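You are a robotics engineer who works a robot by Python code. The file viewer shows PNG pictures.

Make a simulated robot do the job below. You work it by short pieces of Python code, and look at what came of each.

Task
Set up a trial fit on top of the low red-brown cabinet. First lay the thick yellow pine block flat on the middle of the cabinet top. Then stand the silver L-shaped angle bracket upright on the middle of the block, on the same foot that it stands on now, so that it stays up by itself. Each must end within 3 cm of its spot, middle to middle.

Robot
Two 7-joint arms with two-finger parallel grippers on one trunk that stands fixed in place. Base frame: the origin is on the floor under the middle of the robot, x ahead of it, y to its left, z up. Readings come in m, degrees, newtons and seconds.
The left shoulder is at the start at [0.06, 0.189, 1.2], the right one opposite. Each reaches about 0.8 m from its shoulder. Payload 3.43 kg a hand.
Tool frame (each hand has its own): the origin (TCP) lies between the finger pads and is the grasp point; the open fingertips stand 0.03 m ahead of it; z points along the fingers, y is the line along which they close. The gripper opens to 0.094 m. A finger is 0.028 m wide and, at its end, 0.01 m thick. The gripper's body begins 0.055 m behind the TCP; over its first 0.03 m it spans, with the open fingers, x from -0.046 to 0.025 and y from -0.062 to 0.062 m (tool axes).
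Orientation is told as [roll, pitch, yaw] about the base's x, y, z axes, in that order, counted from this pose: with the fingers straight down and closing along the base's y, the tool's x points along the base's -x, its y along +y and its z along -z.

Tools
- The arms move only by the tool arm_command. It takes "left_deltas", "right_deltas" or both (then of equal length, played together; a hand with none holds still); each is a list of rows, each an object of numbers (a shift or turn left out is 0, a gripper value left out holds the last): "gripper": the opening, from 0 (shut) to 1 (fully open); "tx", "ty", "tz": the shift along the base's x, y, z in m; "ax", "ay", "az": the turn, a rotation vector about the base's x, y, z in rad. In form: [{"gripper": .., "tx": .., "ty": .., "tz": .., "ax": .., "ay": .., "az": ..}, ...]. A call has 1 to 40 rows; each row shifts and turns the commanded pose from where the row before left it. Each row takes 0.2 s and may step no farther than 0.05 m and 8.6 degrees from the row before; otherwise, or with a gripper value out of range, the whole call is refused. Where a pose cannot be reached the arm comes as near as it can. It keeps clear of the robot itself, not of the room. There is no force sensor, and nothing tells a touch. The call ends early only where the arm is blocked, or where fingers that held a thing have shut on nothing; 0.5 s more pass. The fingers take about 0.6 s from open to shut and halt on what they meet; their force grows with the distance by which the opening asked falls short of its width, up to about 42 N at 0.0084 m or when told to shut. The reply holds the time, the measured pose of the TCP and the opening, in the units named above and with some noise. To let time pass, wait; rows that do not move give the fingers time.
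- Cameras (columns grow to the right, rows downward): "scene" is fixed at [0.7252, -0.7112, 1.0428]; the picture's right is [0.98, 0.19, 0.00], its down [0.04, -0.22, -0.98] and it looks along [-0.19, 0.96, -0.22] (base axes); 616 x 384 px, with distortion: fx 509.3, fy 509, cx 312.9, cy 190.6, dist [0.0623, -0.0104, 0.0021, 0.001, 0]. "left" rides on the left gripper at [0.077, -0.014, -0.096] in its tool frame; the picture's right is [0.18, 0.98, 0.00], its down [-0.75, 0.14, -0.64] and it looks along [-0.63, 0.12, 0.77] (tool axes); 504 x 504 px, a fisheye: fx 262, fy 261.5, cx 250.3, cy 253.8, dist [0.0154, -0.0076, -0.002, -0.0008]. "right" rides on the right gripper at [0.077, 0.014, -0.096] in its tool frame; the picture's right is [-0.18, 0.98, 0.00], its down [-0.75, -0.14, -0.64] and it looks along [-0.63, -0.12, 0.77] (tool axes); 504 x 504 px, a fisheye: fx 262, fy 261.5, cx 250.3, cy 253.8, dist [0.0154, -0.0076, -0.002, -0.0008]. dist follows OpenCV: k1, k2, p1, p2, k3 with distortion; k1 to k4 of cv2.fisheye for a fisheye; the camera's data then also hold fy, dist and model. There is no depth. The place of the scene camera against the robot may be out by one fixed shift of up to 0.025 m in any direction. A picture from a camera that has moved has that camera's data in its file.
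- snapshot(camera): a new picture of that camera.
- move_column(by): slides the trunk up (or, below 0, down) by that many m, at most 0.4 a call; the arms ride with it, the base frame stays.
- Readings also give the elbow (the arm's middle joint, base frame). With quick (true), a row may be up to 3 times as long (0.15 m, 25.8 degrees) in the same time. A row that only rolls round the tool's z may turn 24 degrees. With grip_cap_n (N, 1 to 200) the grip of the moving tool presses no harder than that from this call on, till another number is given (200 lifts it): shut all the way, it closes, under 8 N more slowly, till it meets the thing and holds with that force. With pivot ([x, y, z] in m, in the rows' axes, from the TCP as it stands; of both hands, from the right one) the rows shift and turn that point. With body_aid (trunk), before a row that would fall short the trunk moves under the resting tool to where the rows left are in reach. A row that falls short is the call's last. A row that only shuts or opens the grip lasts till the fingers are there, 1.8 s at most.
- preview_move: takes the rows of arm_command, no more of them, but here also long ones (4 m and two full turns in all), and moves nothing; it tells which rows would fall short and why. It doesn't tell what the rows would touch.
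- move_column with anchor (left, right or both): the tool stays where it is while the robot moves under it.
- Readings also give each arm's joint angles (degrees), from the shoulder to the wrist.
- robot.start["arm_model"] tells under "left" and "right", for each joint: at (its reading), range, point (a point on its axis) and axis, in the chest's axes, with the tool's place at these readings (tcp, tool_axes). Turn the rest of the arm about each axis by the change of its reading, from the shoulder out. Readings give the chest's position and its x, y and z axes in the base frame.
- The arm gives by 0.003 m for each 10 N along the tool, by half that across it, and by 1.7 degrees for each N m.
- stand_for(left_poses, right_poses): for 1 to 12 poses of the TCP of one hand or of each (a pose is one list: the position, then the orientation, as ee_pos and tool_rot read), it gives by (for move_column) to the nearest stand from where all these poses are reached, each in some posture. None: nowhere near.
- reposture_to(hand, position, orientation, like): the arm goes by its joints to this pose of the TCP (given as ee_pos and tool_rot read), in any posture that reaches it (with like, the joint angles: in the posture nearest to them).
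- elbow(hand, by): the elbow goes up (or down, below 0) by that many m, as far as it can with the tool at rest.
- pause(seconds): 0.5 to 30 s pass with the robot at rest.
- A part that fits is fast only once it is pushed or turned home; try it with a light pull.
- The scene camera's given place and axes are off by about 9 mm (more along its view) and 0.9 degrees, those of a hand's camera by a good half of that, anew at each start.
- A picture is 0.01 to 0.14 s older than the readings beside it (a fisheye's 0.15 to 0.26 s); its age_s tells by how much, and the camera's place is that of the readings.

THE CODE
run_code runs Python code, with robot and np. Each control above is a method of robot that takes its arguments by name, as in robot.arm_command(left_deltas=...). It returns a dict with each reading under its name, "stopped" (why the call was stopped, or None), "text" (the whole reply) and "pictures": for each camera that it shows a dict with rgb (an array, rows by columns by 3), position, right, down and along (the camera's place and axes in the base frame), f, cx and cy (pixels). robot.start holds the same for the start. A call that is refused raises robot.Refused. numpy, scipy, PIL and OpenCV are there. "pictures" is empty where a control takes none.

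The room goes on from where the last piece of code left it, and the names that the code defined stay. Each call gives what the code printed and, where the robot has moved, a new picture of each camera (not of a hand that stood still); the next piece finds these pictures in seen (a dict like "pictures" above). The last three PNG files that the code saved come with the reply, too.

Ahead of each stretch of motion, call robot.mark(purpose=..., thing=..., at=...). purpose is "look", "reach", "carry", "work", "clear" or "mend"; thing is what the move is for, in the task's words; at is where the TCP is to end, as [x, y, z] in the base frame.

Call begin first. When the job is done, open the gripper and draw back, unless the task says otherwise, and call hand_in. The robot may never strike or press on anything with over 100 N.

Request:
begin()

```text
The code runs in /workdir/runs/start0.
time: 0.0
left_ee_pos: [0.4842, 0.2402, 1.0434]
left_tool_rot: [0.0, 0.1, 0.0]
left_gripper_width: 0.0939
left_joint angles: [6.8, 29.4, 16.0, 91.6, 0.0, 42.8, -6.8]
left_elbow: [0.2734, 0.2154, 1.4276]
right_ee_pos: [0.4966, -0.1542, 1.0593]
right_tool_rot: [0.0, 0.1, 0.1]
right_gripper_width: 0.094
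right_joint angles: [-4.5, 23.2, 28.5, 79.2, 0.0, 49.0, 4.5]
right_elbow: [0.2653, -0.172, 1.4188]
trunk travel left (down, up): [-0.772, 0.218]
chest position: [0.0019, -0.0005, 1.1994]
chest axes: [[1.0, 0.0, -0.002], [0.0, 1.0, -0.0003], [0.002, 0.0003, 1.0]]
at 0 s; pictures: scene, right, left
```

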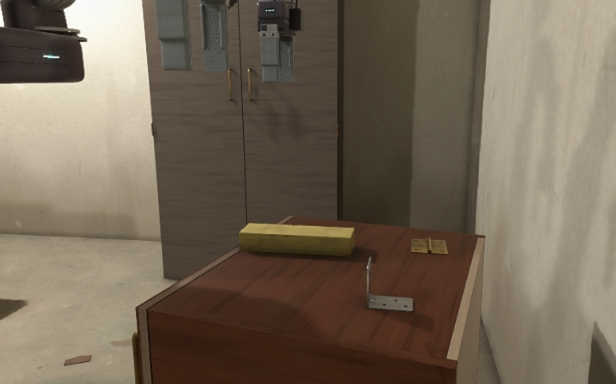

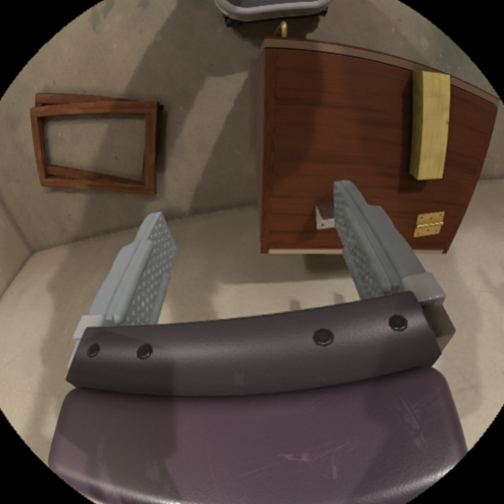

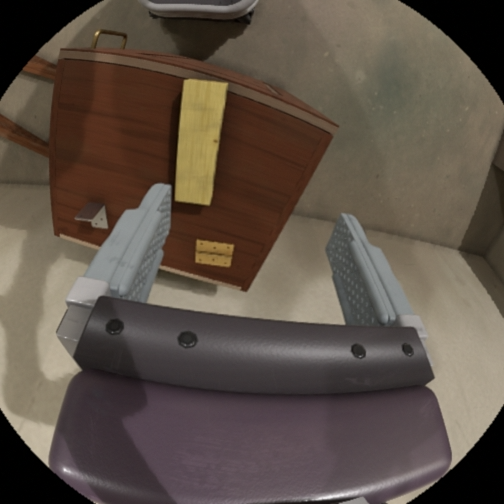

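```python
import cv2
from PIL import Image
P0=robot.start['pictures']
for k,v in P0.items():
    print(k,{a:(b if a!='rgb' else b.shape) for a,b in v.items()})
print(robot.start.keys())
print(robot.start['arm_model'])
def crop(p,box,s,name):
    im=Image.fromarray(p['rgb']).crop(box)
    im=im.resize((im.width*s,im.height*s),Image.BICUBIC); im.save(name)
crop(P0['scene'],(120,200,500,384),4,'s.png')
crop(P0['left'],(40,30,350,300),4,'l.png')
crop(P0['right'],(250,25,504,270),4,'r.png')
```

```text
scene {'position': array([ 0.7252, -0.7112,  1.0428]), 'right': array([0.9816, 0.191 , 0.    ]), 'down': array([ 0.0421, -0.2166, -0.9753]), 'along': array([-0.1863,  0.9574, -0.2207]), 'f': 509.3, 'cx': 312.9, 'cy': 190.6, 'fy': 509.0, 'dist': array([ 0.0623, -0.0104,  0.0021,  0.001 ,  0.    ]), 'model': 'radial', 'age_s': 0.098, 'rgb': (384, 616, 3)}
right {'position': array([ 0.4212, -0.1415,  1.1553]), 'right': array([ 1.839e-01,  9.829e-01, -3.000e-04]), 'down': array([ 0.7548, -0.141 ,  0.6406]), 'along': array([ 0.6297, -0.118 , -0.7679]), 'f': 262.0, 'cx': 250.3, 'cy': 253.8, 'fy': 261.5, 'dist': array([ 0.0154, -0.0076, -0.002 , -0.0008]), 'model': 'fisheye', 'age_s': 0.191, 'rgb': (504, 504, 3)}
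left {'position': array([0.407 , 0.2251, 1.1404]), 'right': array([-0.1844,  0.9828,  0.0015]), 'down': array([0.7553, 0.1407, 0.6402]), 'along': array([ 0.629 ,  0.1192, -0.7682]), 'f': 262.0, 'cx': 250.3, 'cy': 253.8, 'fy': 261.5, 'dist': array([ 0.0154, -0.0076, -0.002 , -0.0008]), 'model': 'fisheye', 'age_s': 0.244, 'rgb': (504, 504, 3)}
dict_keys(['stopped', 'text', 'time', 'left_ee_pos', 'left_tool_rot', 'left_gripper_width', 'left_joint angles', 'left_elbow', 'right_ee_pos', 'right_tool_rot', 'right_gripper_width', 'right_joint angles', 'right_elbow', 'trunk travel left (down, up)', 'chest position', 'chest axes', 'pictures', 'arm_model'])
{'left': {'at': [6.82, 29.45, 16.05, 91.63, 0.0, 42.82, -6.82], 'range': [[-129.0, 129.0], [-18.0, 155.0], [-26.0, 95.0], [2.0, 147.0], [-164.0, 164.0], [-115.0, 55.0], [-172.0, 172.0]], 'point': [[0.0578, 0.1886, -0.0994], [0.0576, 0.1885, 0.0006], [0.1348, 0.1978, 0.139], [0.2712, 0.2141, 0.2258], [0.355, 0.2241, 0.1861], [0.4795, 0.239, 0.0516], [0.4797, 0.239, -0.0184]], 'axis': [[-0.002, -0.0003, 1.0], [-0.1188, 0.9929, 0.0], [-0.1188, 0.9929, 0.0], [-0.1188, 0.9929, 0.0], [-0.677, -0.081, 0.7315], [-0.1188, 0.9929, 0.0], [-0.003, -0.0003, 1.0]], 'slides': [False, False, False, False, False, False, False], 'tcp': [0.4801, 0.2391, -0.1534], 'tool_axes': [[-1.0, 0.0, -0.003], [0.0, 1.0, 0.0003], [0.003, 0.0003, -1.0]]}, 'right': {'at': [-4.52, 23.23, 28.46, 79.25, -0.01, 49.01, 4.52], 'range': [[-129.0, 129.0], [-18.0, 155.0], [-26.0, 95.0], [2.0, 147.0], [-164.0, 164.0], [-115.0, 55.0], [-172.0, 172.0]], 'point': [[0.0578, -0.1891, -0.0995], [0.0576, -0.1891, 0.0005], [0.1197, -0.1842, 0.1465], [0.2652, -0.1727, 0.218], [0.3531, -0.1658, 0.1877], [0.4918, -0.1548, 0.0674], [0.492, -0.1548, -0.0026]], 'axis': [[0.002, 0.0003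, -1.0], [-0.0789, 0.9969, 0.0001], [-0.0789, 0.9969, 0.0001], [-0.0789, 0.9969, 0.0001], [0.7544, 0.0597, -0.6537], [-0.0789, 0.9969, 0.0], [0.0029, 0.0002, -1.0]], 'slides': [False, False, False, False, False, False, False], 'tcp': [0.4924, -0.1547, -0.1376], 'tool_axes': [[-1.0, -0.0002, -0.0029], [-0.0002, 1.0, 0.0002], [0.0029, 0.0002, -1.0]]}}
at 0 s; pictures: s.png, l.png, r.png
```

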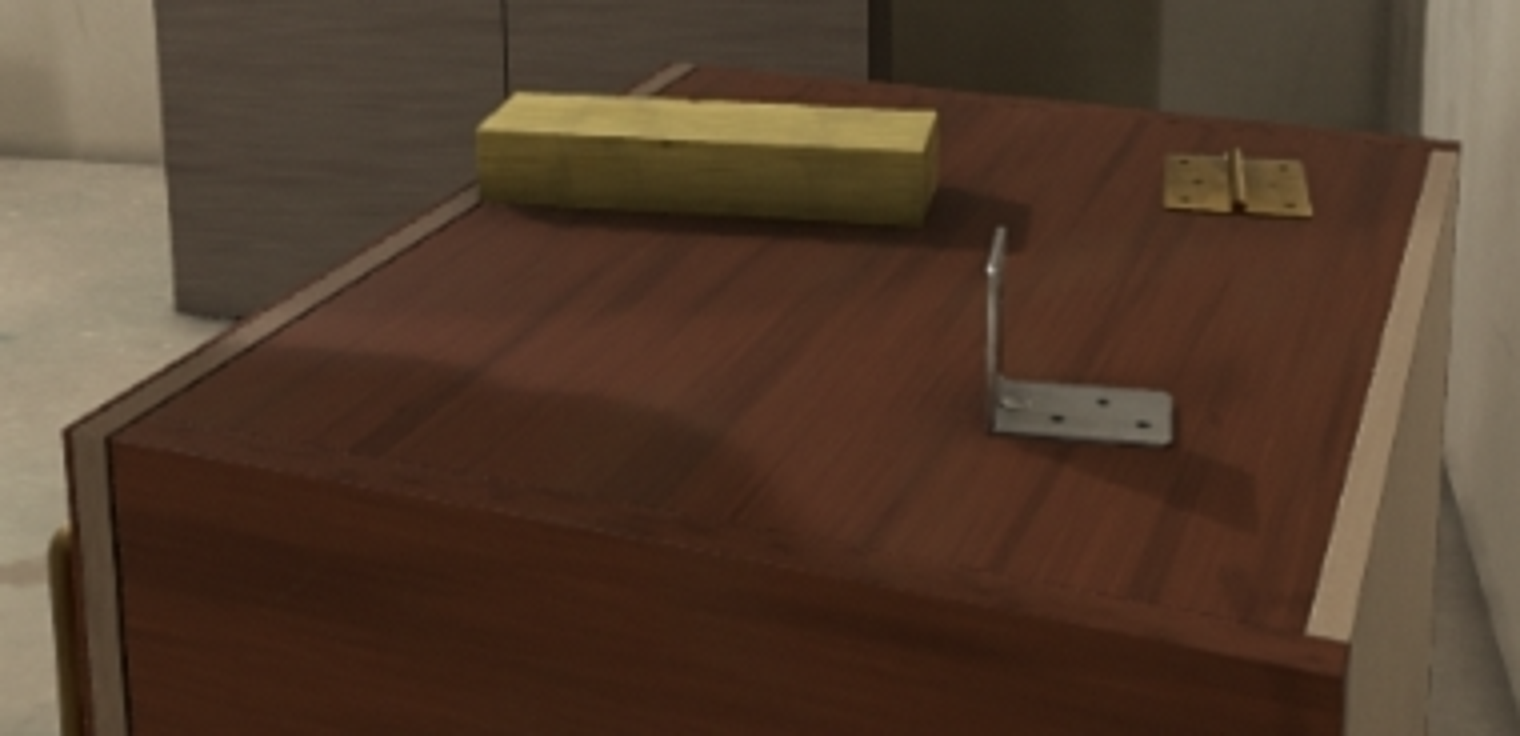

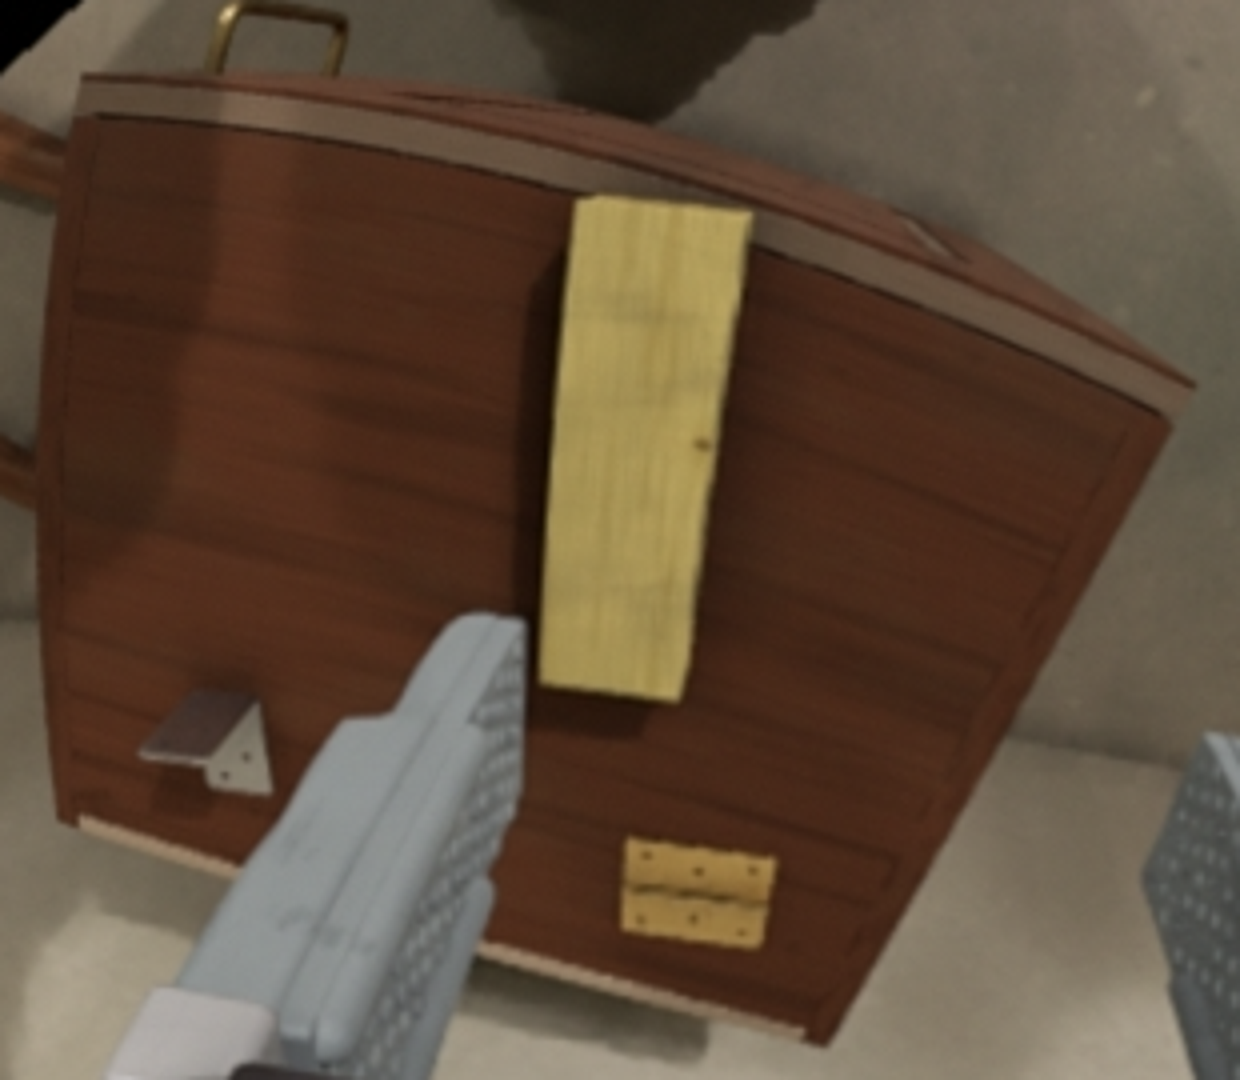

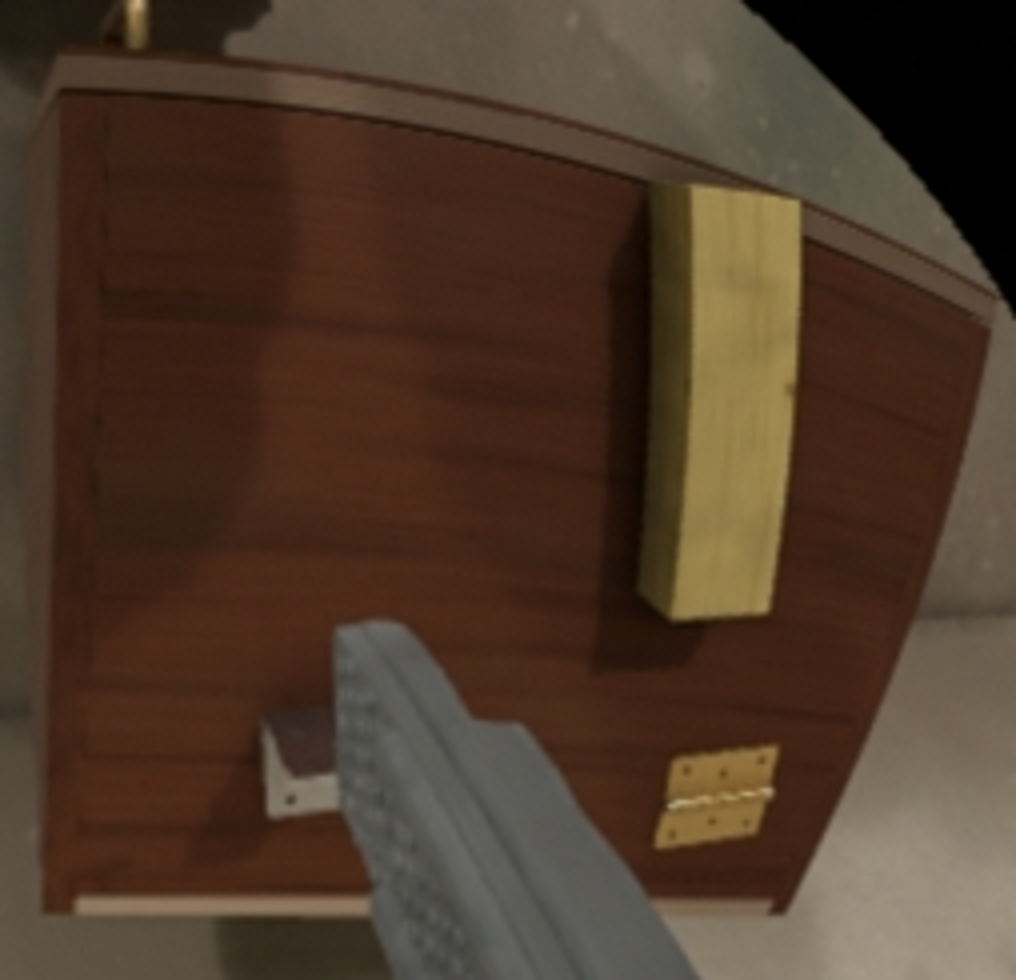

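```python
from scipy.spatial.transform import Rotation as Ro
from scipy.optimize import least_squares
np.set_printoptions(precision=4,suppress=True,linewidth=150)
def K(p): return np.array([[p['f'],0,p['cx']],[0,p['fy'],p['cy']],[0,0,1.]])
def Rm(p):
    M=np.array([p['right'],p['down'],p['along']]).T
    u,s,vt=np.linalg.svd(M); return u@vt
def ray(p,uv):
    a=np.array(uv,float).reshape(1,1,2)
    if p['model']=='fisheye':
        x=(uv[0]-p['cx'])/p['f']; y=(uv[1]-p['cy'])/p['fy']; td=np.hypot(x,y); t=td; k=p['dist']
        for i in range(20): t=td/(1+k[0]*t**2+k[1]*t**4+k[2]*t**6+k[3]*t**8)
        d=np.array([np.sin(t)*x/td,np.sin(t)*y/td,np.cos(t)])
    else:
        n=cv2.undistortPoints(a,K(p),np.array(p['dist'])).ravel(); d=np.array([n[0],n[1],1]); d/=np.linalg.norm(d)
    return np.array(p['position']),Rm(p)@d
def proj(p,X):
    X=np.atleast_2d(np.array(X,float)); c=(X-p['position'])@Rm(p)
    if p['model']=='fisheye':
        r=np.hypot(c[:,0],c[:,1]); t=np.arctan2(r,c[:,2]); k=p['dist']
        td=t*(1+k[0]*t**2+k[1]*t**4+k[2]*t**6+k[3]*t**8)
        return np.c_[p['cx']+p['f']*td*c[:,0]/r,p['cy']+p['fy']*td*c[:,1]/r]
    return cv2.projectPoints(c,np.zeros(3),np.zeros(3),K(p),np.array(p['dist']))[0].reshape(-1,2)
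def tri(obs):
    A=np.zeros((3,3));b=np.zeros(3)
    for p,uv in obs:
        o,d=ray(p,uv);M=np.eye(3)-np.outer(d,d);A+=M;b+=M@o
    X=np.linalg.solve(A,b)
    return X,[np.round(proj(p,X)[0]-uv,1) for p,uv in obs]
def onz(p,uv,z):
    o,d=ray(p,uv); return o+d*(z-o[2])/d[2]
S=lambda x,y:('scene',np.array([120+(x+.5)/4-.5,200+(y+.5)/4-.5]))
L=lambda x,y:('left',np.array([40+(x+.5)/4-.5,30+(y+.5)/4-.5]))
R=lambda x,y:('right',np.array([250+(x+.5)/4-.5,25+(y+.5)/4-.5]))
pts={
'c_nr':[S(110,438),L(74,116),R(60,92)],
'c_nl':[S(699,65),L(1172,426),R(992,329)],
'd_nr':[S(66,430),L(82,74),R(58,52)],
'd_nl':[S(672,62),L(1196,385),R(1000,296)],
'c_fr':[S(1349,674),L(57,822),R(43,913)],
'c_fl':[S(1461,143),L(829,1048),R(784,914)],
'b_nr':[S(477,128),L(590,195),R(692,184)],
'b_nl':[S(515,93),L(753,212),R(801,201)],
'b_fr':[S(926,153),L(540,686),R(673,621)],
'b_fl':[S(938,111),L(682,702),R(770,612)],
'b_fr0':[S(922,225),R(639,590)],
'h_nr':[S(1165,210),L(627,838),R(673,757)],
'h_nl':[S(1165,154),L(777,857),R(780,745)],
'h_fr':[S(1313,215),L(620,930),R(655,850)],
'h_fl':[S(1303,160),L(761,950),R(758,833)],
'k_heel_r':[S(993,432),L(200,690),R(262,720)],
'k_toe_r':[S(1170,443),R(270,818)],
'k_top_r':[S(992,266),L(138,753),R(297,778)],
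'k_top_l':[S(1003,228),L(205,763)],
'k_toe_l':[S(1172,392),L(273,794)],
'k_heel_l':[S(1003,380),L(258,699)],
}
for n,o in pts.items():
    print(n,*tri([(P0[c],uv) for c,uv in o]))
    oo=[(P0[c],uv) for c,uv in o if c!='scene']
    if len(oo)==2: print('     hands only',*tri(oo))
```

```text
c_nr [ 0.3839 -0.1118  0.7246] [array([5.6, 2.3]), array([-2.7, -1.5]), array([ 0.9, -2.2])]
     hands only [ 0.3869 -0.1131  0.7146] [array([-0. , -0.2]), array([0.1, 0.2])]
c_nl [0.4759 0.3683 0.7315] [array([1.5, 1. ]), array([-2. , -1.6]), array([ 2.1, -0.1])]
     hands only [0.4796 0.3773 0.7174] [array([ 0.1, -0.3]), array([0. , 0.2])]
d_nr [ 0.366  -0.1092  0.7243] [array([5.5, 2.6]), array([-2.9, -0.7]), array([ 1. , -3.1])]
     hands only [ 0.3685 -0.1108  0.7132] [array([0. , 0.5]), array([-0.1, -0.6])]
d_nl [0.4574 0.3739 0.7307] [array([0.8, 1. ]), array([-1.6, -1.2]), array([1.8, 0.2])]
     hands only [0.4595 0.3814 0.7188] [array([ 0.1, -0.3]), array([0. , 0.2])]
c_fr [ 0.7795 -0.1829  0.7242] [array([-3.2,  3.8]), array([-0.8,  0.9]), array([1.7, 1. ])]
     hands only [ 0.7832 -0.187   0.7161] [array([ 0. , -0.1]), array([0. , 0.1])]
c_fl [0.8691 0.3018 0.7262] [array([-2.2,  3.7]), array([-1. ,  1.9]), array([1.6, 0.9])]
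     hands only [0.875  0.3051 0.7151] [array([-0. ,  0.3]), array([-0.1, -0.2])]
b_nr [0.4269 0.137  0.7602] [array([2.3, 2.5]), array([-3.7, -1.4]), array([ 3.7, -0.9])]
     hands only [0.4295 0.1393 0.7456] [array([-0. ,  0.1]), array([-0. , -0.1])]
b_nl [0.4267 0.1945 0.7613] [array([2.4, 1.8]), array([-3.1, -1.4]), array([ 2.8, -1.2])]
     hands only [0.4295 0.1982 0.7489] [array([-0.1,  0.5]), array([-0. , -0.4])]
b_fr [0.6281 0.1358 0.7621] [array([-0.1,  2. ]), array([-1.7,  0.2]), array([2.4, 0.4])]
     hands only [0.6324 0.1367 0.7528] [array([ 0. , -0.2]), array([0. , 0.2])]
b_fl [0.6266 0.1959 0.7625] [array([-0.1,  2.3]), array([-2. ,  0.3]), array([2.8, 0.4])]
     hands only [0.6318 0.1984 0.7509] [array([ 0. , -0.2]), array([0. , 0.2])]
b_fr0 [0.6261 0.1283 0.7339] [array([-1.1,  0.8]), array([0.5, 1.1])]
h_nr [0.7295 0.1744 0.7284] [array([-1.2,  2.6]), array([-1.3,  1. ]), array([2.1, 0.6])]
     hands only [0.7345 0.1758 0.7183] [array([-0.,  0.]), array([-0., -0.])]
h_nl [0.7284 0.2503 0.7299] [array([-1.4,  2.7]), array([-1.2,  1.6]), array([1.9, 0.4])]
     hands only [0.733  0.2529 0.7195] [array([-0. ,  0.4]), array([-0.1, -0.4])]
h_fr [0.7923 0.1744 0.7299] [array([-1.7,  3.1]), array([-1.1,  1.5]), array([1.8, 0.6])]
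     hands only [0.7972 0.1755 0.7203] [array([-0. ,  0.3]), array([-0. , -0.2])]
h_fl [0.792  0.2512 0.7301] [array([-1.8,  3. ]), array([-1. ,  1.5]), array([1.7, 0.9])]
     hands only [0.7965 0.2534 0.7206] [array([-0. ,  0.1]), array([-0. , -0.1])]
k_heel_r [ 0.6754 -0.0581  0.726 ] [array([0.2, 3.2]), array([-2.5,  0.9]), array([ 3.2, -0.8])]
     hands only [ 0.6837 -0.0618  0.711 ] [array([-0. ,  0.6]), array([-0.1, -0.6])]
k_toe_r [ 0.7323 -0.0629  0.7328] [array([-1.6,  1.2]), array([0.6, 1.2])]
k_top_r [ 0.6727 -0.0571  0.7866] [array([-0.6,  2.6]), array([-1.6,  0.3]), array([2.4, 0.5])]
     hands only [ 0.6772 -0.0594  0.7783] [array([ 0. , -0.2]), array([0. , 0.2])]
k_top_l [ 0.6726 -0.0145  0.788 ] [array([-0.7,  0.4]), array([0.1, 0.7])]
k_toe_l [ 0.7327 -0.0148  0.7297] [array([-1.8,  1. ]), array([0.1, 1.4])]
k_heel_l [ 0.6735 -0.0149  0.7298] [array([-1. ,  0.5]), array([0.1, 0.8])]
at 0 s; pictures: none, as the robot has not moved
```

```python
def avg(cam,n=6):
    ps=[robot.snapshot(camera=cam)['pictures'][cam] for i in range(n)]
    p=dict(ps[0]); p['rgb']=np.mean([q['rgb'].astype(float) for q in ps],0).round().astype(np.uint8)
    for k in ['position','right','down','along']: p[k]=np.mean([q[k] for q in ps],0)
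    return p
A0={c:avg(c) for c in ['scene','left','right']}
for c in A0: print(c,A0[c]['position'],A0[c]['along'])
crop(A0['scene'],(150,0,310,95),8,'s.png')
crop(A0['left'],(110,165,400,300),5,'l.png')
crop(A0['right'],(110,165,400,300),5,'r.png')
for h in ['left','right']:
    t=np.array(robot.start[h+'_ee_pos'])
    for sy in (-1,1):
        X=[t+[sx*0.014,sy*dy,-0.03] for dy in (0.047,0.057) for sx in (-1,1)]
        print(h,sy,'scene',((proj(A0['scene'],X)-[150,0]+.5)*8).round().tolist(),'own',((proj(A0[h],X)-[110,165]+.5)*5).round().tolist())
```

```text
scene [ 0.7252 -0.7112  1.0428] [-0.1863  0.9574 -0.2207]
left [0.407  0.2251 1.1404] [ 0.629   0.1192 -0.7682]
right [ 0.4212 -0.1415  1.1553] [ 0.6297 -0.118  -0.7679]
left -1 scene [[963.0, 740.0], [1084.0, 741.0], [951.0, 741.0], [1073.0, 742.0]] own [[303.0, 94.0], [299.0, 305.0], [216.0, 84.0], [220.0, 294.0]]
left 1 scene [[1066.0, 728.0], [1177.0, 729.0], [1076.0, 727.0], [1186.0, 728.0]] own [[1130.0, 232.0], [1051.0, 417.0], [1205.0, 248.0], [1121.0, 429.0]]
right -1 scene [[233.0, 709.0], [436.0, 711.0], [199.0, 711.0], [404.0, 713.0]] own [[287.0, 218.0], [366.0, 408.0], [211.0, 235.0], [295.0, 420.0]]
right 1 scene [[506.0, 695.0], [681.0, 696.0], [531.0, 694.0], [703.0, 695.0]] own [[1127.0, 79.0], [1128.0, 294.0], [1214.0, 70.0], [1208.0, 283.0]]
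at 0 s; pictures: s.png, l.png, r.png
```

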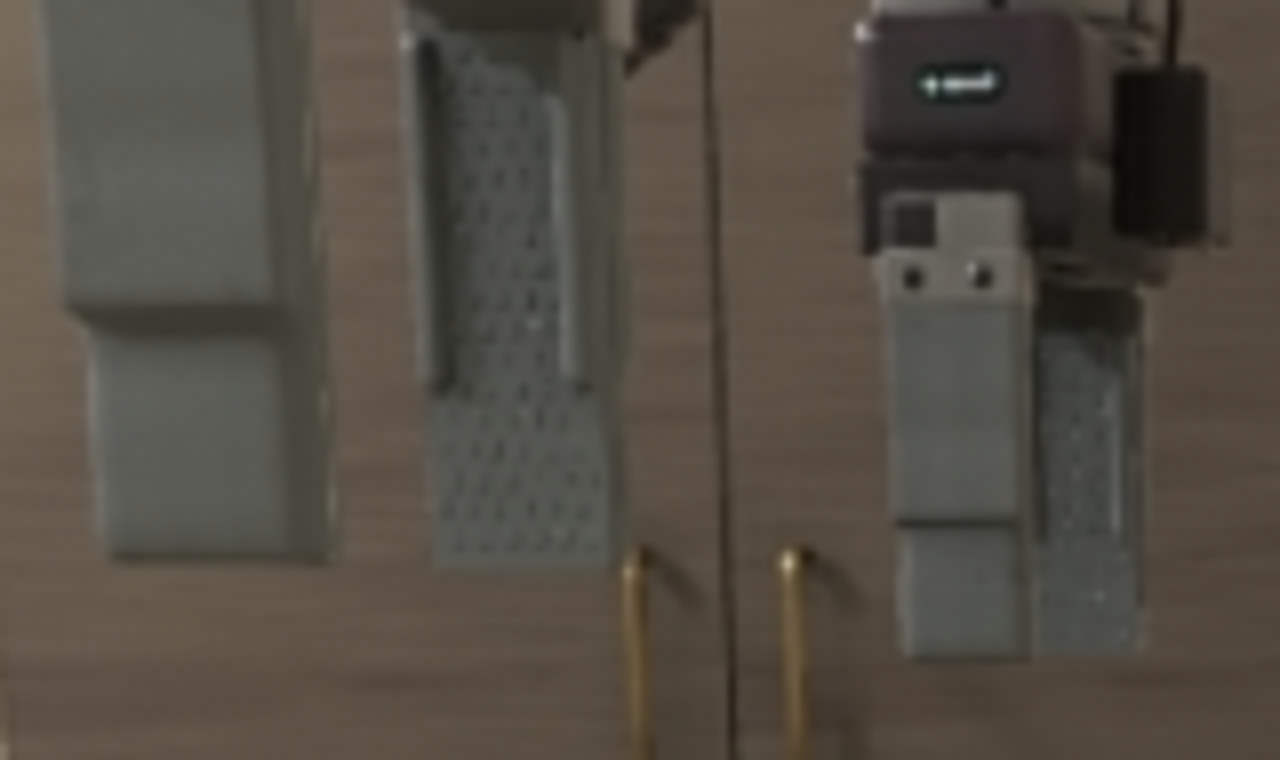

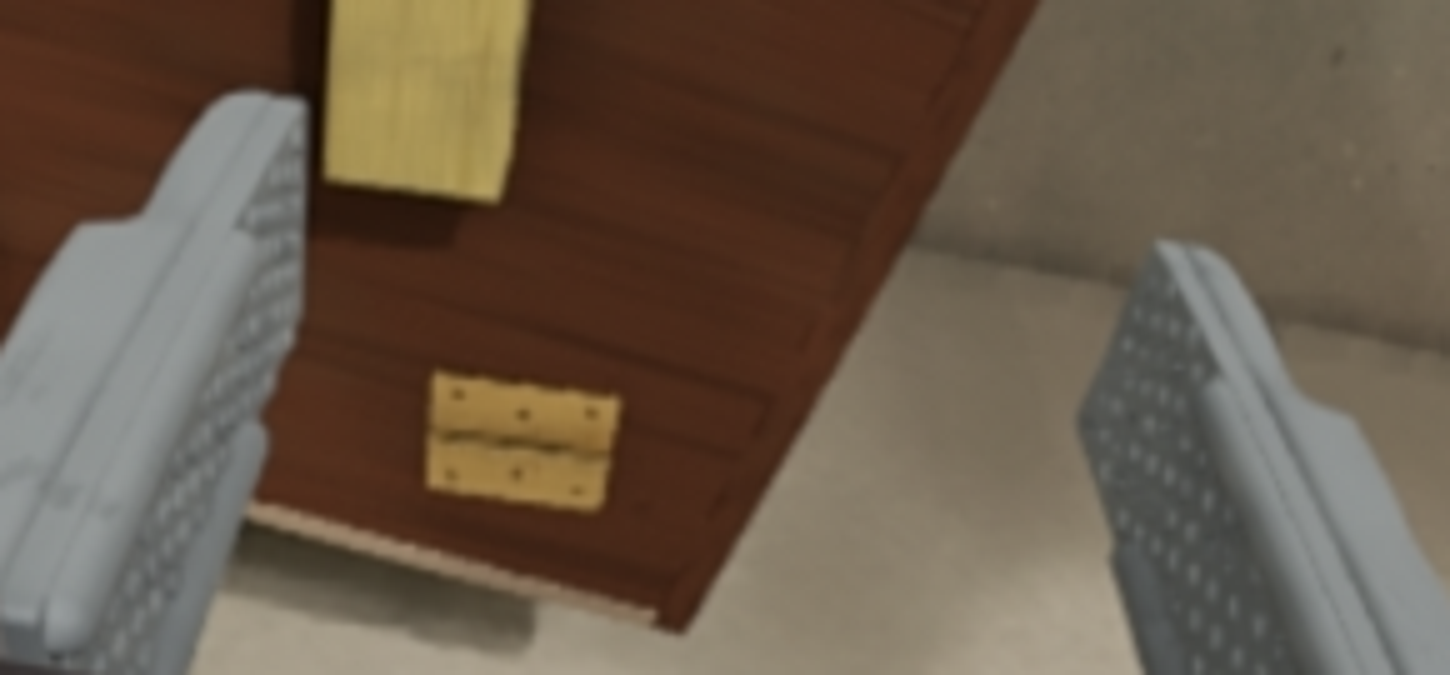

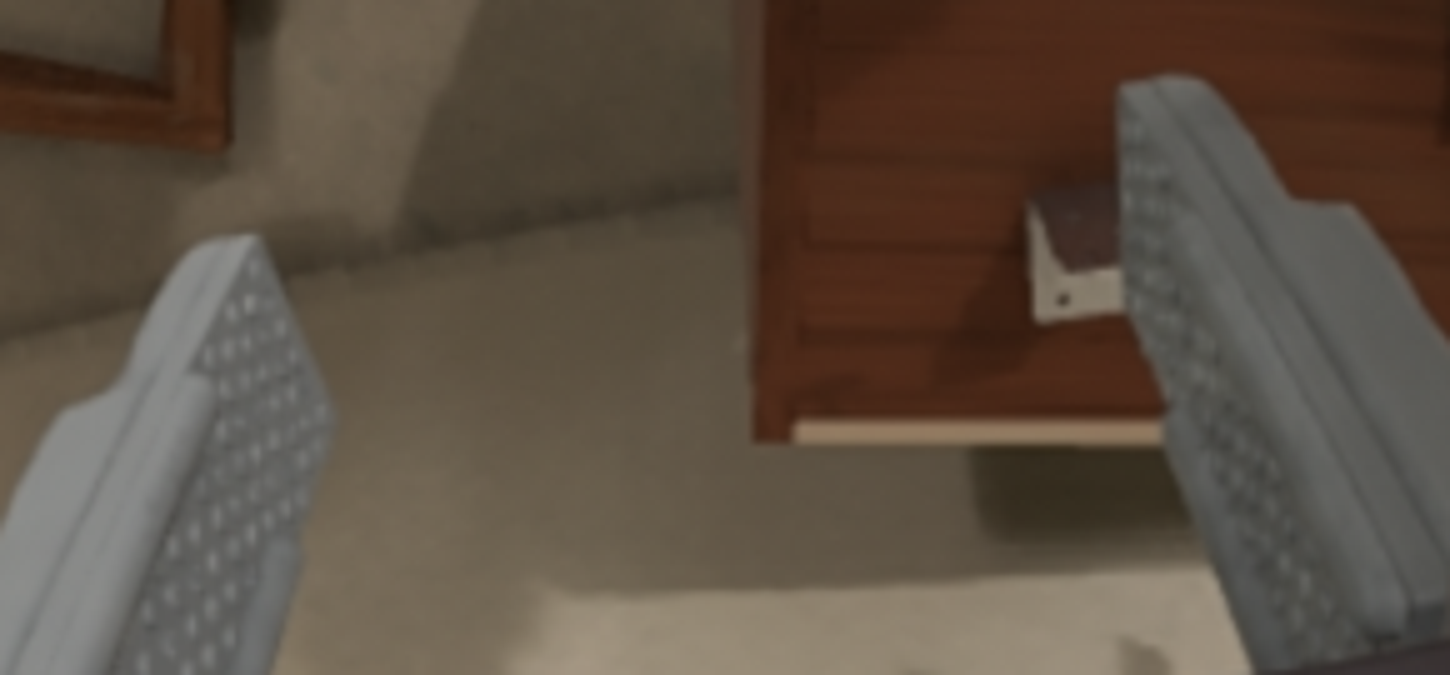

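```python
def C(x,y,ox,oy,s): return np.array([ox+(x+.5)/s-.5,oy+(y+.5)/s-.5])
R0=np.diag([-1.,1,-1])
def toolR(rpy): return Ro.from_euler('xyz',rpy,degrees=True).as_matrix()@R0
views={'scene':('scene',A0['scene']),'left':('left',A0['left']),'right':('right',A0['right'])}
st=robot.start
TL0=(np.array(st['left_ee_pos']),toolR(st['left_tool_rot']),0.094)
TR0=(np.array(st['right_ee_pos']),toolR(st['right_tool_rot']),0.094)
# finger obs: view, tool pose, sign tool x, sign tool y, uv
fobs=[('scene',TR0,1,1,C(435,570,150,0,8)),('scene',TR0,-1,1,C(612,570,150,0,8)),('scene',TR0,-1,-1,C(332,563,150,0,8)),
('scene',TL0,-1,1,C(1142,657,150,0,8)),('scene',TL0,-1,-1,C(1032,658,150,0,8)),
('left',TL0,1,-1,C(306,98,110,165,5)),('left',TL0,-1,-1,C(303,310,110,165,5)),('left',TL0,1,1,C(1158,240,110,165,5)),('left',TL0,-1,1,C(1078,420,110,165,5)),
('right',TR0,1,-1,C(258,235,110,165,5)),('right',TR0,-1,-1,C(335,415,110,165,5)),('right',TR0,1,1,C(1118,85,110,165,5)),('right',TR0,-1,1,C(1124,298,110,165,5))]
cams=['scene','left','right']
def corr(p,c):
    q=dict(p); M=Rm(p); q['position']=np.array(p['position'])+M@c[:3]
    M2=M@Ro.from_rotvec(c[3:]).as_matrix(); q['right'],q['down'],q['along']=M2.T
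    return q
level={'top':['c_nr','c_nl','c_fr','c_fl','b_fr0'],'blk':['b_nr','b_nl','b_fr','b_fl']}
def BA(pts,fobs,level,verbose=True):
    names=list(pts)
    X0=np.array([tri([(views[v][1],uv) for v,uv in pts[n]])[0] for n in names])
    def un(x): return {c:x[6*i:6*i+6] for i,c in enumerate(cams)},x[18:21],dict(zip(names,x[21:].reshape(-1,3)))
    def res(x):
        cc,fg,X=un(x); V={v:corr(p,cc[c]) for v,(c,p) in views.items()}; r=[]
        for v in V:
            o=[(X[n],uv) for n in names for vv,uv in pts[n] if vv==v]
            if o: r+=list(((proj(V[v],[a for a,b in o])-np.array([b for a,b in o]))/0.5).ravel())
        for v,T,sx,sy,uv in fobs:
            P=T[0]+T[1]@np.array([sx*(0.014+fg[0]),sy*(T[2]/2+fg[1]),0.03+fg[2]])
            r+=list((proj(V[v],P)[0]-uv)/(0.6 if views[v][0]=='scene' else 1.2))
        r+=list(cc['scene'][:3]/0.015)+list(cc['scene'][3:]/0.012)
        for c in ['left','right']: r+=list(cc[c][:3]/0.003)+list(cc[c][3:]/0.006)
        r+=list(fg/0.0015)
        for g in level.values():
            z=np.array([X[n][2] for n in g]); r+=list((z-z.mean())/0.0005)
        return np.array(r)
    s=least_squares(res,np.r_[np.zeros(21),X0.ravel()],x_scale=0.01,loss='soft_l1',f_scale=2)
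    cc,fg,X=un(s.x); sd=np.sqrt(np.diag(np.linalg.inv(s.jac.T@s.jac)))
    if verbose:
        print('rms',np.sqrt(np.mean(s.fun**2)),'max',np.abs(s.fun).max()); print(cc,fg)
        for n,e in zip(names,sd[21:].reshape(-1,3)): print(n,X[n],e)
    return cc,X
cc,X=BA(pts,fobs,level)
print('centre',np.mean([X[n] for n in ['c_nr','c_nl','c_fr','c_fl']],0),np.mean([X[n] for n in ['d_nr','d_nl','c_fr','c_fl']],0))
print('block',np.mean([X[n] for n in level['blk']],0))
crop(A0['scene'],(350,245,430,325),12,'s.png')
crop(A0['left'],(65,190,125,240),16,'l.png')
```

```text
rms 0.5854264067421414 max 2.270105636577455
{'scene': array([ 0.0068,  0.0176,  0.0178,  0.0035, -0.0002,  0.0083]), 'left': array([-0.0023, -0.0008, -0.0003, -0.0025,  0.0015, -0.0007]), 'right': array([ 0.0029, -0.001 , -0.0005, -0.0014, -0.0041,  0.0008])} [-0.0003  0.0016 -0.0003]
c_nr [ 0.3874 -0.1116  0.7185] [0.001 0.001 0.002]
c_nl [0.4797 0.3751 0.7188] [0.0012 0.0018 0.0021]
d_nr [ 0.3696 -0.1087  0.7183] [0.001  0.001  0.0021]
d_nl [0.4606 0.3798 0.719 ] [0.0012 0.0019 0.0024]
c_fr [ 0.7827 -0.1857  0.7187] [0.0017 0.0014 0.0021]
c_fl [0.8734 0.3027 0.7183] [0.002  0.0021 0.0021]
b_nr [0.4301 0.1383 0.752 ] [0.0009 0.0009 0.0018]
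b_nl [0.4298 0.1965 0.7521] [0.0009 0.0009 0.0018]
b_fr [0.6331 0.1359 0.7523] [0.0011 0.0012 0.0019]
b_fl [0.6316 0.1971 0.7524] [0.0011 0.0012 0.0019]
b_fr0 [0.6315 0.1373 0.7187] [0.0012 0.0016 0.0021]
h_nr [0.7342 0.1747 0.7194] [0.0014 0.0014 0.0021]
h_nl [0.7334 0.2517 0.7202] [0.0015 0.0016 0.0022]
h_fr [0.7968 0.1745 0.7212] [0.0017 0.0015 0.0022]
h_fl [0.7969 0.2524 0.7209] [0.0017 0.0017 0.0022]
k_heel_r [ 0.6791 -0.0605  0.7192] [0.0013 0.0014 0.0021]
k_toe_r [ 0.7369 -0.0612  0.7213] [0.0015 0.0014 0.0022]
k_top_r [ 0.6776 -0.0593  0.778 ] [0.0012 0.0011 0.0019]
k_top_l [ 0.6788 -0.0228  0.778 ] [0.0013 0.0014 0.0019]
k_toe_l [ 0.7373 -0.0211  0.7211] [0.0015 0.0015 0.0021]
k_heel_l [ 0.6789 -0.0216  0.7209] [0.0013 0.0014 0.0021]
centre [0.6308 0.0951 0.7186] [0.6216 0.097  0.7186]
block [0.5311 0.1669 0.7522]
at 0 s; pictures: s.png, l.png
```

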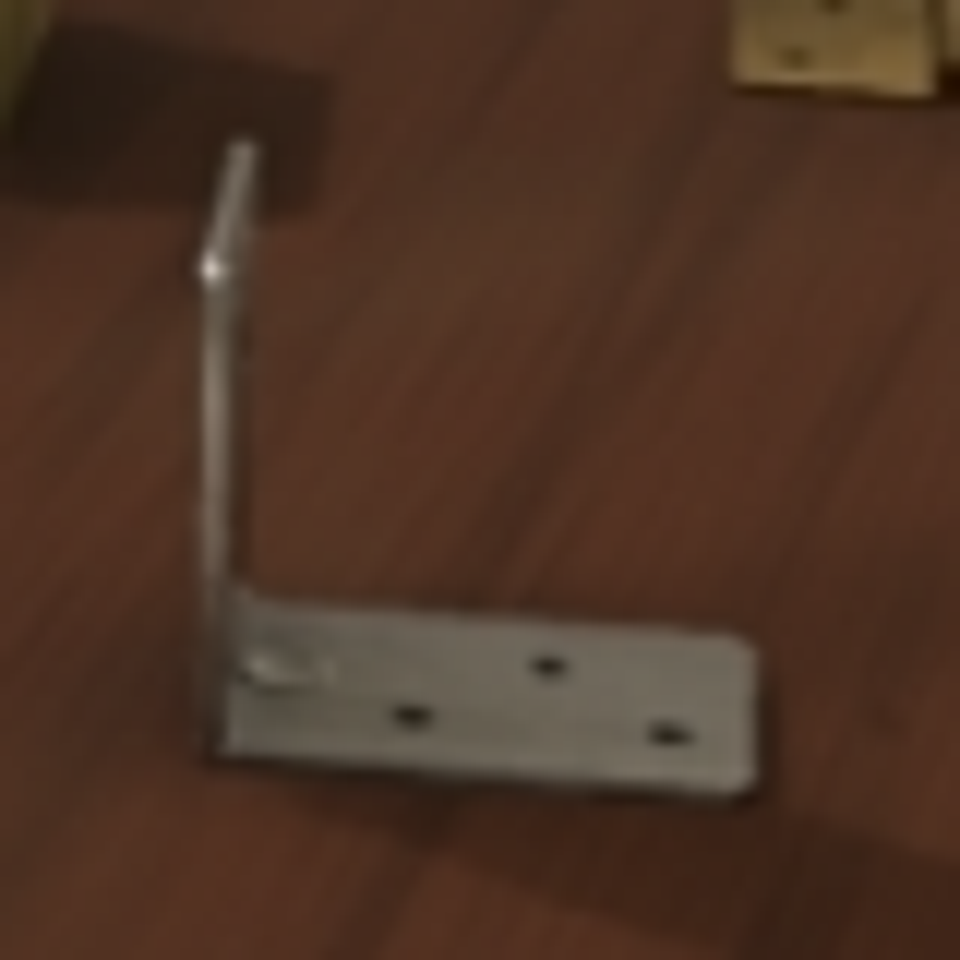

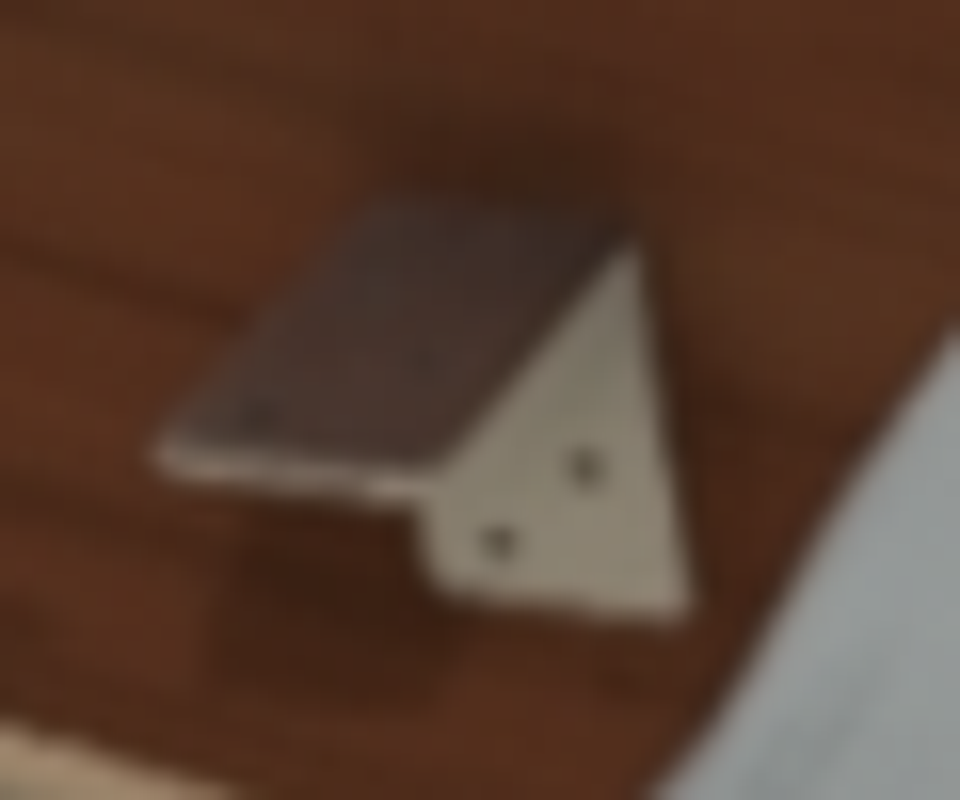

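```python
for tl,tr in [(10,20),(15,25),(20,30),(25,35)]:
    lp=[[0.525,0.167,0.757,0,-tl,0],[0.621,0.096,0.757,0,-tl,0],[0.60,0.11,0.80,0,-tl,0]]
    rp=[[0.675,-0.041,0.762,0,-tr,0],[0.67,-0.03,0.83,0,-tr,0],[0.598,0.096,0.796,0,-tr,0]]
    print(tl,tr,robot.stand_for(left_poses=lp,right_poses=rp)['text'])
AM=robot.start['arm_model']
def fk(h,q):
    m=AM[h]; T=np.eye(4); P=[]
    for i in range(7):
        a=np.array(m['axis'][i]);p=np.array(m['point'][i]); P.append((T@np.r_[p,1])[:3])
        Rr=Ro.from_rotvec(a/np.linalg.norm(a)*np.radians(q[i]-m['at'][i])).as_matrix()
        G=np.eye(4);G[:3,:3]=Rr;G[:3,3]=p-Rr@p;T=T@G
    return (T@np.r_[m['tcp'],1])[:3],T[:3,:3]@np.array(m['tool_axes']).T,P
def ik(h,pos,rpy,cz):
    m=AM[h];rg=np.array(m['range']);q0=np.array(m['at'])
    def f(q):
        t,Rr,_=fk(h,q); return np.r_[(t+[0.002,0,cz]-pos)*1000,Ro.from_matrix(Rr@toolR(rpy).T).as_rotvec()*200,(q-q0)*0.003]
    s=least_squares(f,q0,bounds=(rg[:,0],rg[:,1])); return s.x.round(0),np.linalg.norm(s.fun[:6]).round(1)
for cz in (1.08,1.02):
    print(cz)
    for h,p,t in [('left',[0.525,0.167,0.757],15),('left',[0.621,0.096,0.757],15),('right',[0.675,-0.041,0.762],25),('right',[0.598,0.096,0.796],25)]:
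        print(h,p,ik(h,np.array(p),[0,-t,0],cz))
```

```text
10 20 by: None
15 25 by: -0.2
20 30 by: -0.2
25 35 by: -0.2
1.08
left [0.525, 0.167, 0.757] (array([-3., 47., 29., 82., -6.,  7.,  9.]), np.float64(0.0))
left [0.621, 0.096, 0.757] (array([-10.,  69.,  11.,  58.,  -6.,  27.,  15.]), np.float64(0.0))
right [0.675, -0.041, 0.762] (array([-16.,  76.,  14.,  37., -13.,  29.,  26.]), np.float64(0.0))
right [0.598, 0.096, 0.796] (array([-32.,  63.,  24.,  42., -25.,  32.,  51.]), np.float64(0.0))
1.02
left [0.525, 0.167, 0.757] (array([-3., 39., 25., 88., -4., 12.,  6.]), np.float64(0.0))
left [0.621, 0.096, 0.757] (array([-10.,  60.,  11.,  63.,  -5.,  31.,  14.]), np.float64(0.0))
right [0.675, -0.041, 0.762] (array([-16.,  66.,  16.,  42., -12.,  32.,  25.]), np.float64(0.0))
right [0.598, 0.096, 0.796] (array([-32.,  55.,  23.,  46., -23.,  36.,  49.]), np.float64(0.0))
at 0 s; pictures: scene
```

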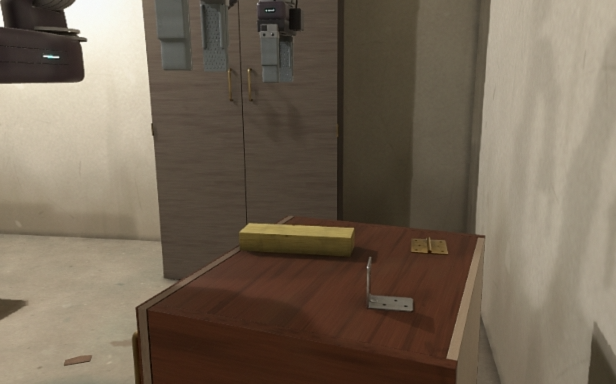

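```python
def rows_for(h,state,wps,rpy=None,g=None,g0=None,step=0.03,nmin=3):
    p0=np.array(state[h+'_ee_pos']); W=np.array([p0]+[np.array(w,float) for w in wps])
    for i in range(3):   # round the corners
        if len(W)>2:
            N=[W[0]]
            for j,(a,b) in enumerate(zip(W[:-1],W[1:])):
                if j>0:N.append(.75*a+.25*b)
                if j<len(W)-2:N.append(.25*a+.75*b)
            W=np.array(N+[W[-1]])
    s=np.r_[0,np.cumsum(np.linalg.norm(np.diff(W,axis=0),axis=1))]
    rv=np.zeros(3) if rpy is None else Ro.from_matrix(toolR(rpy)@toolR(state[h+'_tool_rot']).T).as_rotvec()
    n=int(max(nmin,np.ceil(1.5*s[-1]/step),np.ceil(1.5*np.linalg.norm(rv)/0.1)))
    t=np.linspace(0,1,n+1); u=3*t**2-2*t**3
    Q=np.array([np.interp(u*s[-1],s,W[:,k]) for k in range(3)]).T
    rows=[]
    for i in range(n):
        d=Q[i+1]-Q[i]; r=rv*(u[i+1]-u[i])
        row=dict(zip(['tx','ty','tz','ax','ay','az'],map(float,np.r_[d,r])))
        if g is not None: row['gripper']=float(g if g0 is None else g0+(g-g0)*t[i+1])
        rows.append(row)
    return rows
robot.mark(purpose='reach',thing='thick yellow pine block',at=[0.526,0.167,0.756])
st=robot.move_column(by=-0.17); print(st['text'])
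rows=rows_for('left',st,[[0.503,0.172,0.845],[0.512,0.167,0.808]],[0,-15,0])
pv=robot.preview_move(left_deltas=rows); print(pv['text'])
st=robot.arm_command(left_deltas=rows); print(st['text'])
```

```text
time: 2.6
left_ee_pos: [0.4844, 0.2389, 0.875]
left_tool_rot: [0.0, 0.1, 0.0]
left_gripper_width: 0.0939
left_joint angles: [6.9, 29.4, 16.2, 91.4, 0.0, 43.0, -6.9]
left_elbow: [0.273, 0.2142, 1.2523]
right_ee_pos: [0.4968, -0.1534, 0.8898]
right_tool_rot: [0.0, 0.1, 0.1]
right_gripper_width: 0.094
right_joint angles: [-4.6, 23.1, 28.6, 79.0, 0.0, 49.2, 4.6]
right_elbow: [0.2696, -0.1747, 1.2449]
trunk travel left (down, up): [-0.602, 0.388]
chest position: [0.0029, 0.0007, 1.0297]
chest axes: [[1.0, 0.0, -0.0019], [0.0, 1.0, -0.0003], [0.0019, 0.0003, 1.0]]
every row is in reach
time: 5.0
left_ee_pos: [0.5106, 0.1682, 0.8081]
left_tool_rot: [0.1, -15.0, 0.2]
left_gripper_width: 0.0939
left_joint angles: [-3.1, 31.4, 24.5, 94.6, -3.6, 14.4, 6.7]
left_elbow: [0.2918, 0.1759, 1.227]
right_ee_pos: [0.497, -0.1535, 0.8893]
right_tool_rot: [0.0, 0.1, 0.1]
right_gripper_width: 0.094
right_joint angles: [-4.6, 23.2, 28.7, 79.0, 0.0, 49.2, 4.6]
right_elbow: [0.2696, -0.1747, 1.2449]
left joints allow a turn about the tool's z of: [180.0, -160.0]
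trunk travel left (down, up): [-0.602, 0.388]
chest position: [0.003, 0.0004, 1.0297]
chest axes: [[1.0, 0.0, -0.002], [0.0, 1.0, 0.0], [0.002, 0.0, 1.0]]
at 5 s; pictures: scene, right, left
```

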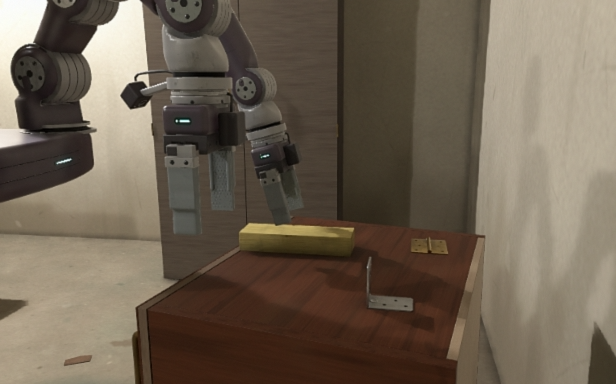

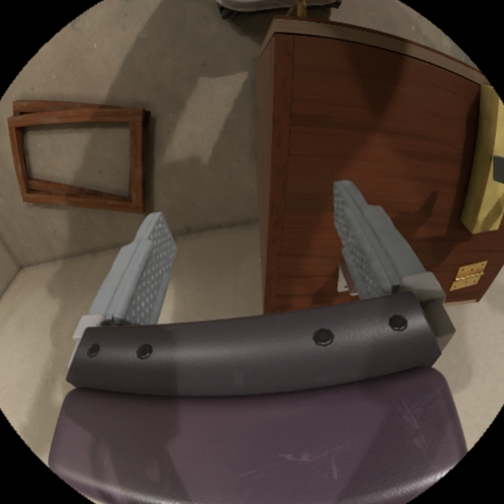

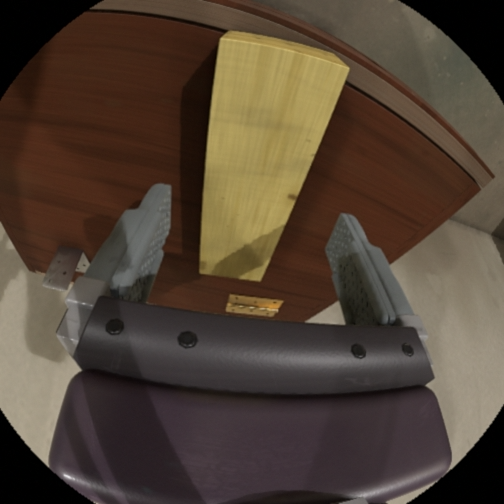

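```python
def box(c,sz,yaw=0):
    Rz=Ro.from_euler('z',yaw,degrees=True).as_matrix()
    V={(i,j,k):np.array(c)+Rz@(np.array([i,j,k])*np.array(sz)/2) for i in(-1,1) for j in(-1,1) for k in(-1,1)}
    return [(V[a],V[b]) for a in V for b in V if a<b and sum(x!=y for x,y in zip(a,b))==1]
def overlay(p,c,edges,bx,s,name):
    q=corr(p,cc[c]); im=np.array(Image.fromarray(p['rgb']).crop(bx).resize(((bx[2]-bx[0])*s,(bx[3]-bx[1])*s),Image.BICUBIC))
    for a,b in edges:
        uv=(proj(q,np.linspace(a,b,20))-bx[:2]+.5)*s-.5
        cv2.polylines(im,[(uv*8).round().astype(np.int32)],False,(0,255,255),1,cv2.LINE_AA,3)
    Image.fromarray(im).save(name)
def brk(x,y,z): return box([x+0.03,y,z+0.00125],[0.06,0.04,0.0025])+box([x+0.00125,y,z+0.03],[0.0025,0.04,0.06])
cab=[(X[a],X[b]) for a,b in [('c_nr','c_nl'),('c_nl','c_fl'),('c_fl','c_fr'),('c_fr','c_nr')]]
E=cab+box([0.5311,0.1669,0.7354],[0.202,0.06,0.0336])+brk(0.6775,-0.041,0.7186)
A1={c:avg(c,3) for c in cams}
overlay(A1['left'],'left',E,(0,0,504,340),3,'l.png')
overlay(A1['right'],'right',E,(250,0,504,330),3,'r.png')
def fing(h,st):
    t=np.array(st[h+'_ee_pos']);Rr=toolR(st[h+'_tool_rot']);w=st[h+'_gripper_width']/2+0.0016
    return [(t+Rr@a,t+Rr@b) for sy in(-1,1) for a,b in box([0,sy*(w+.005),0.015],[0.028,0.01,0.03])]
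overlay(A1['scene'],'scene',E+fing('left',st)+fing('right',st),(150,170,450,330),5,'s.png')
```

```text
at 5 s; pictures: l.png, r.png, s.png
```

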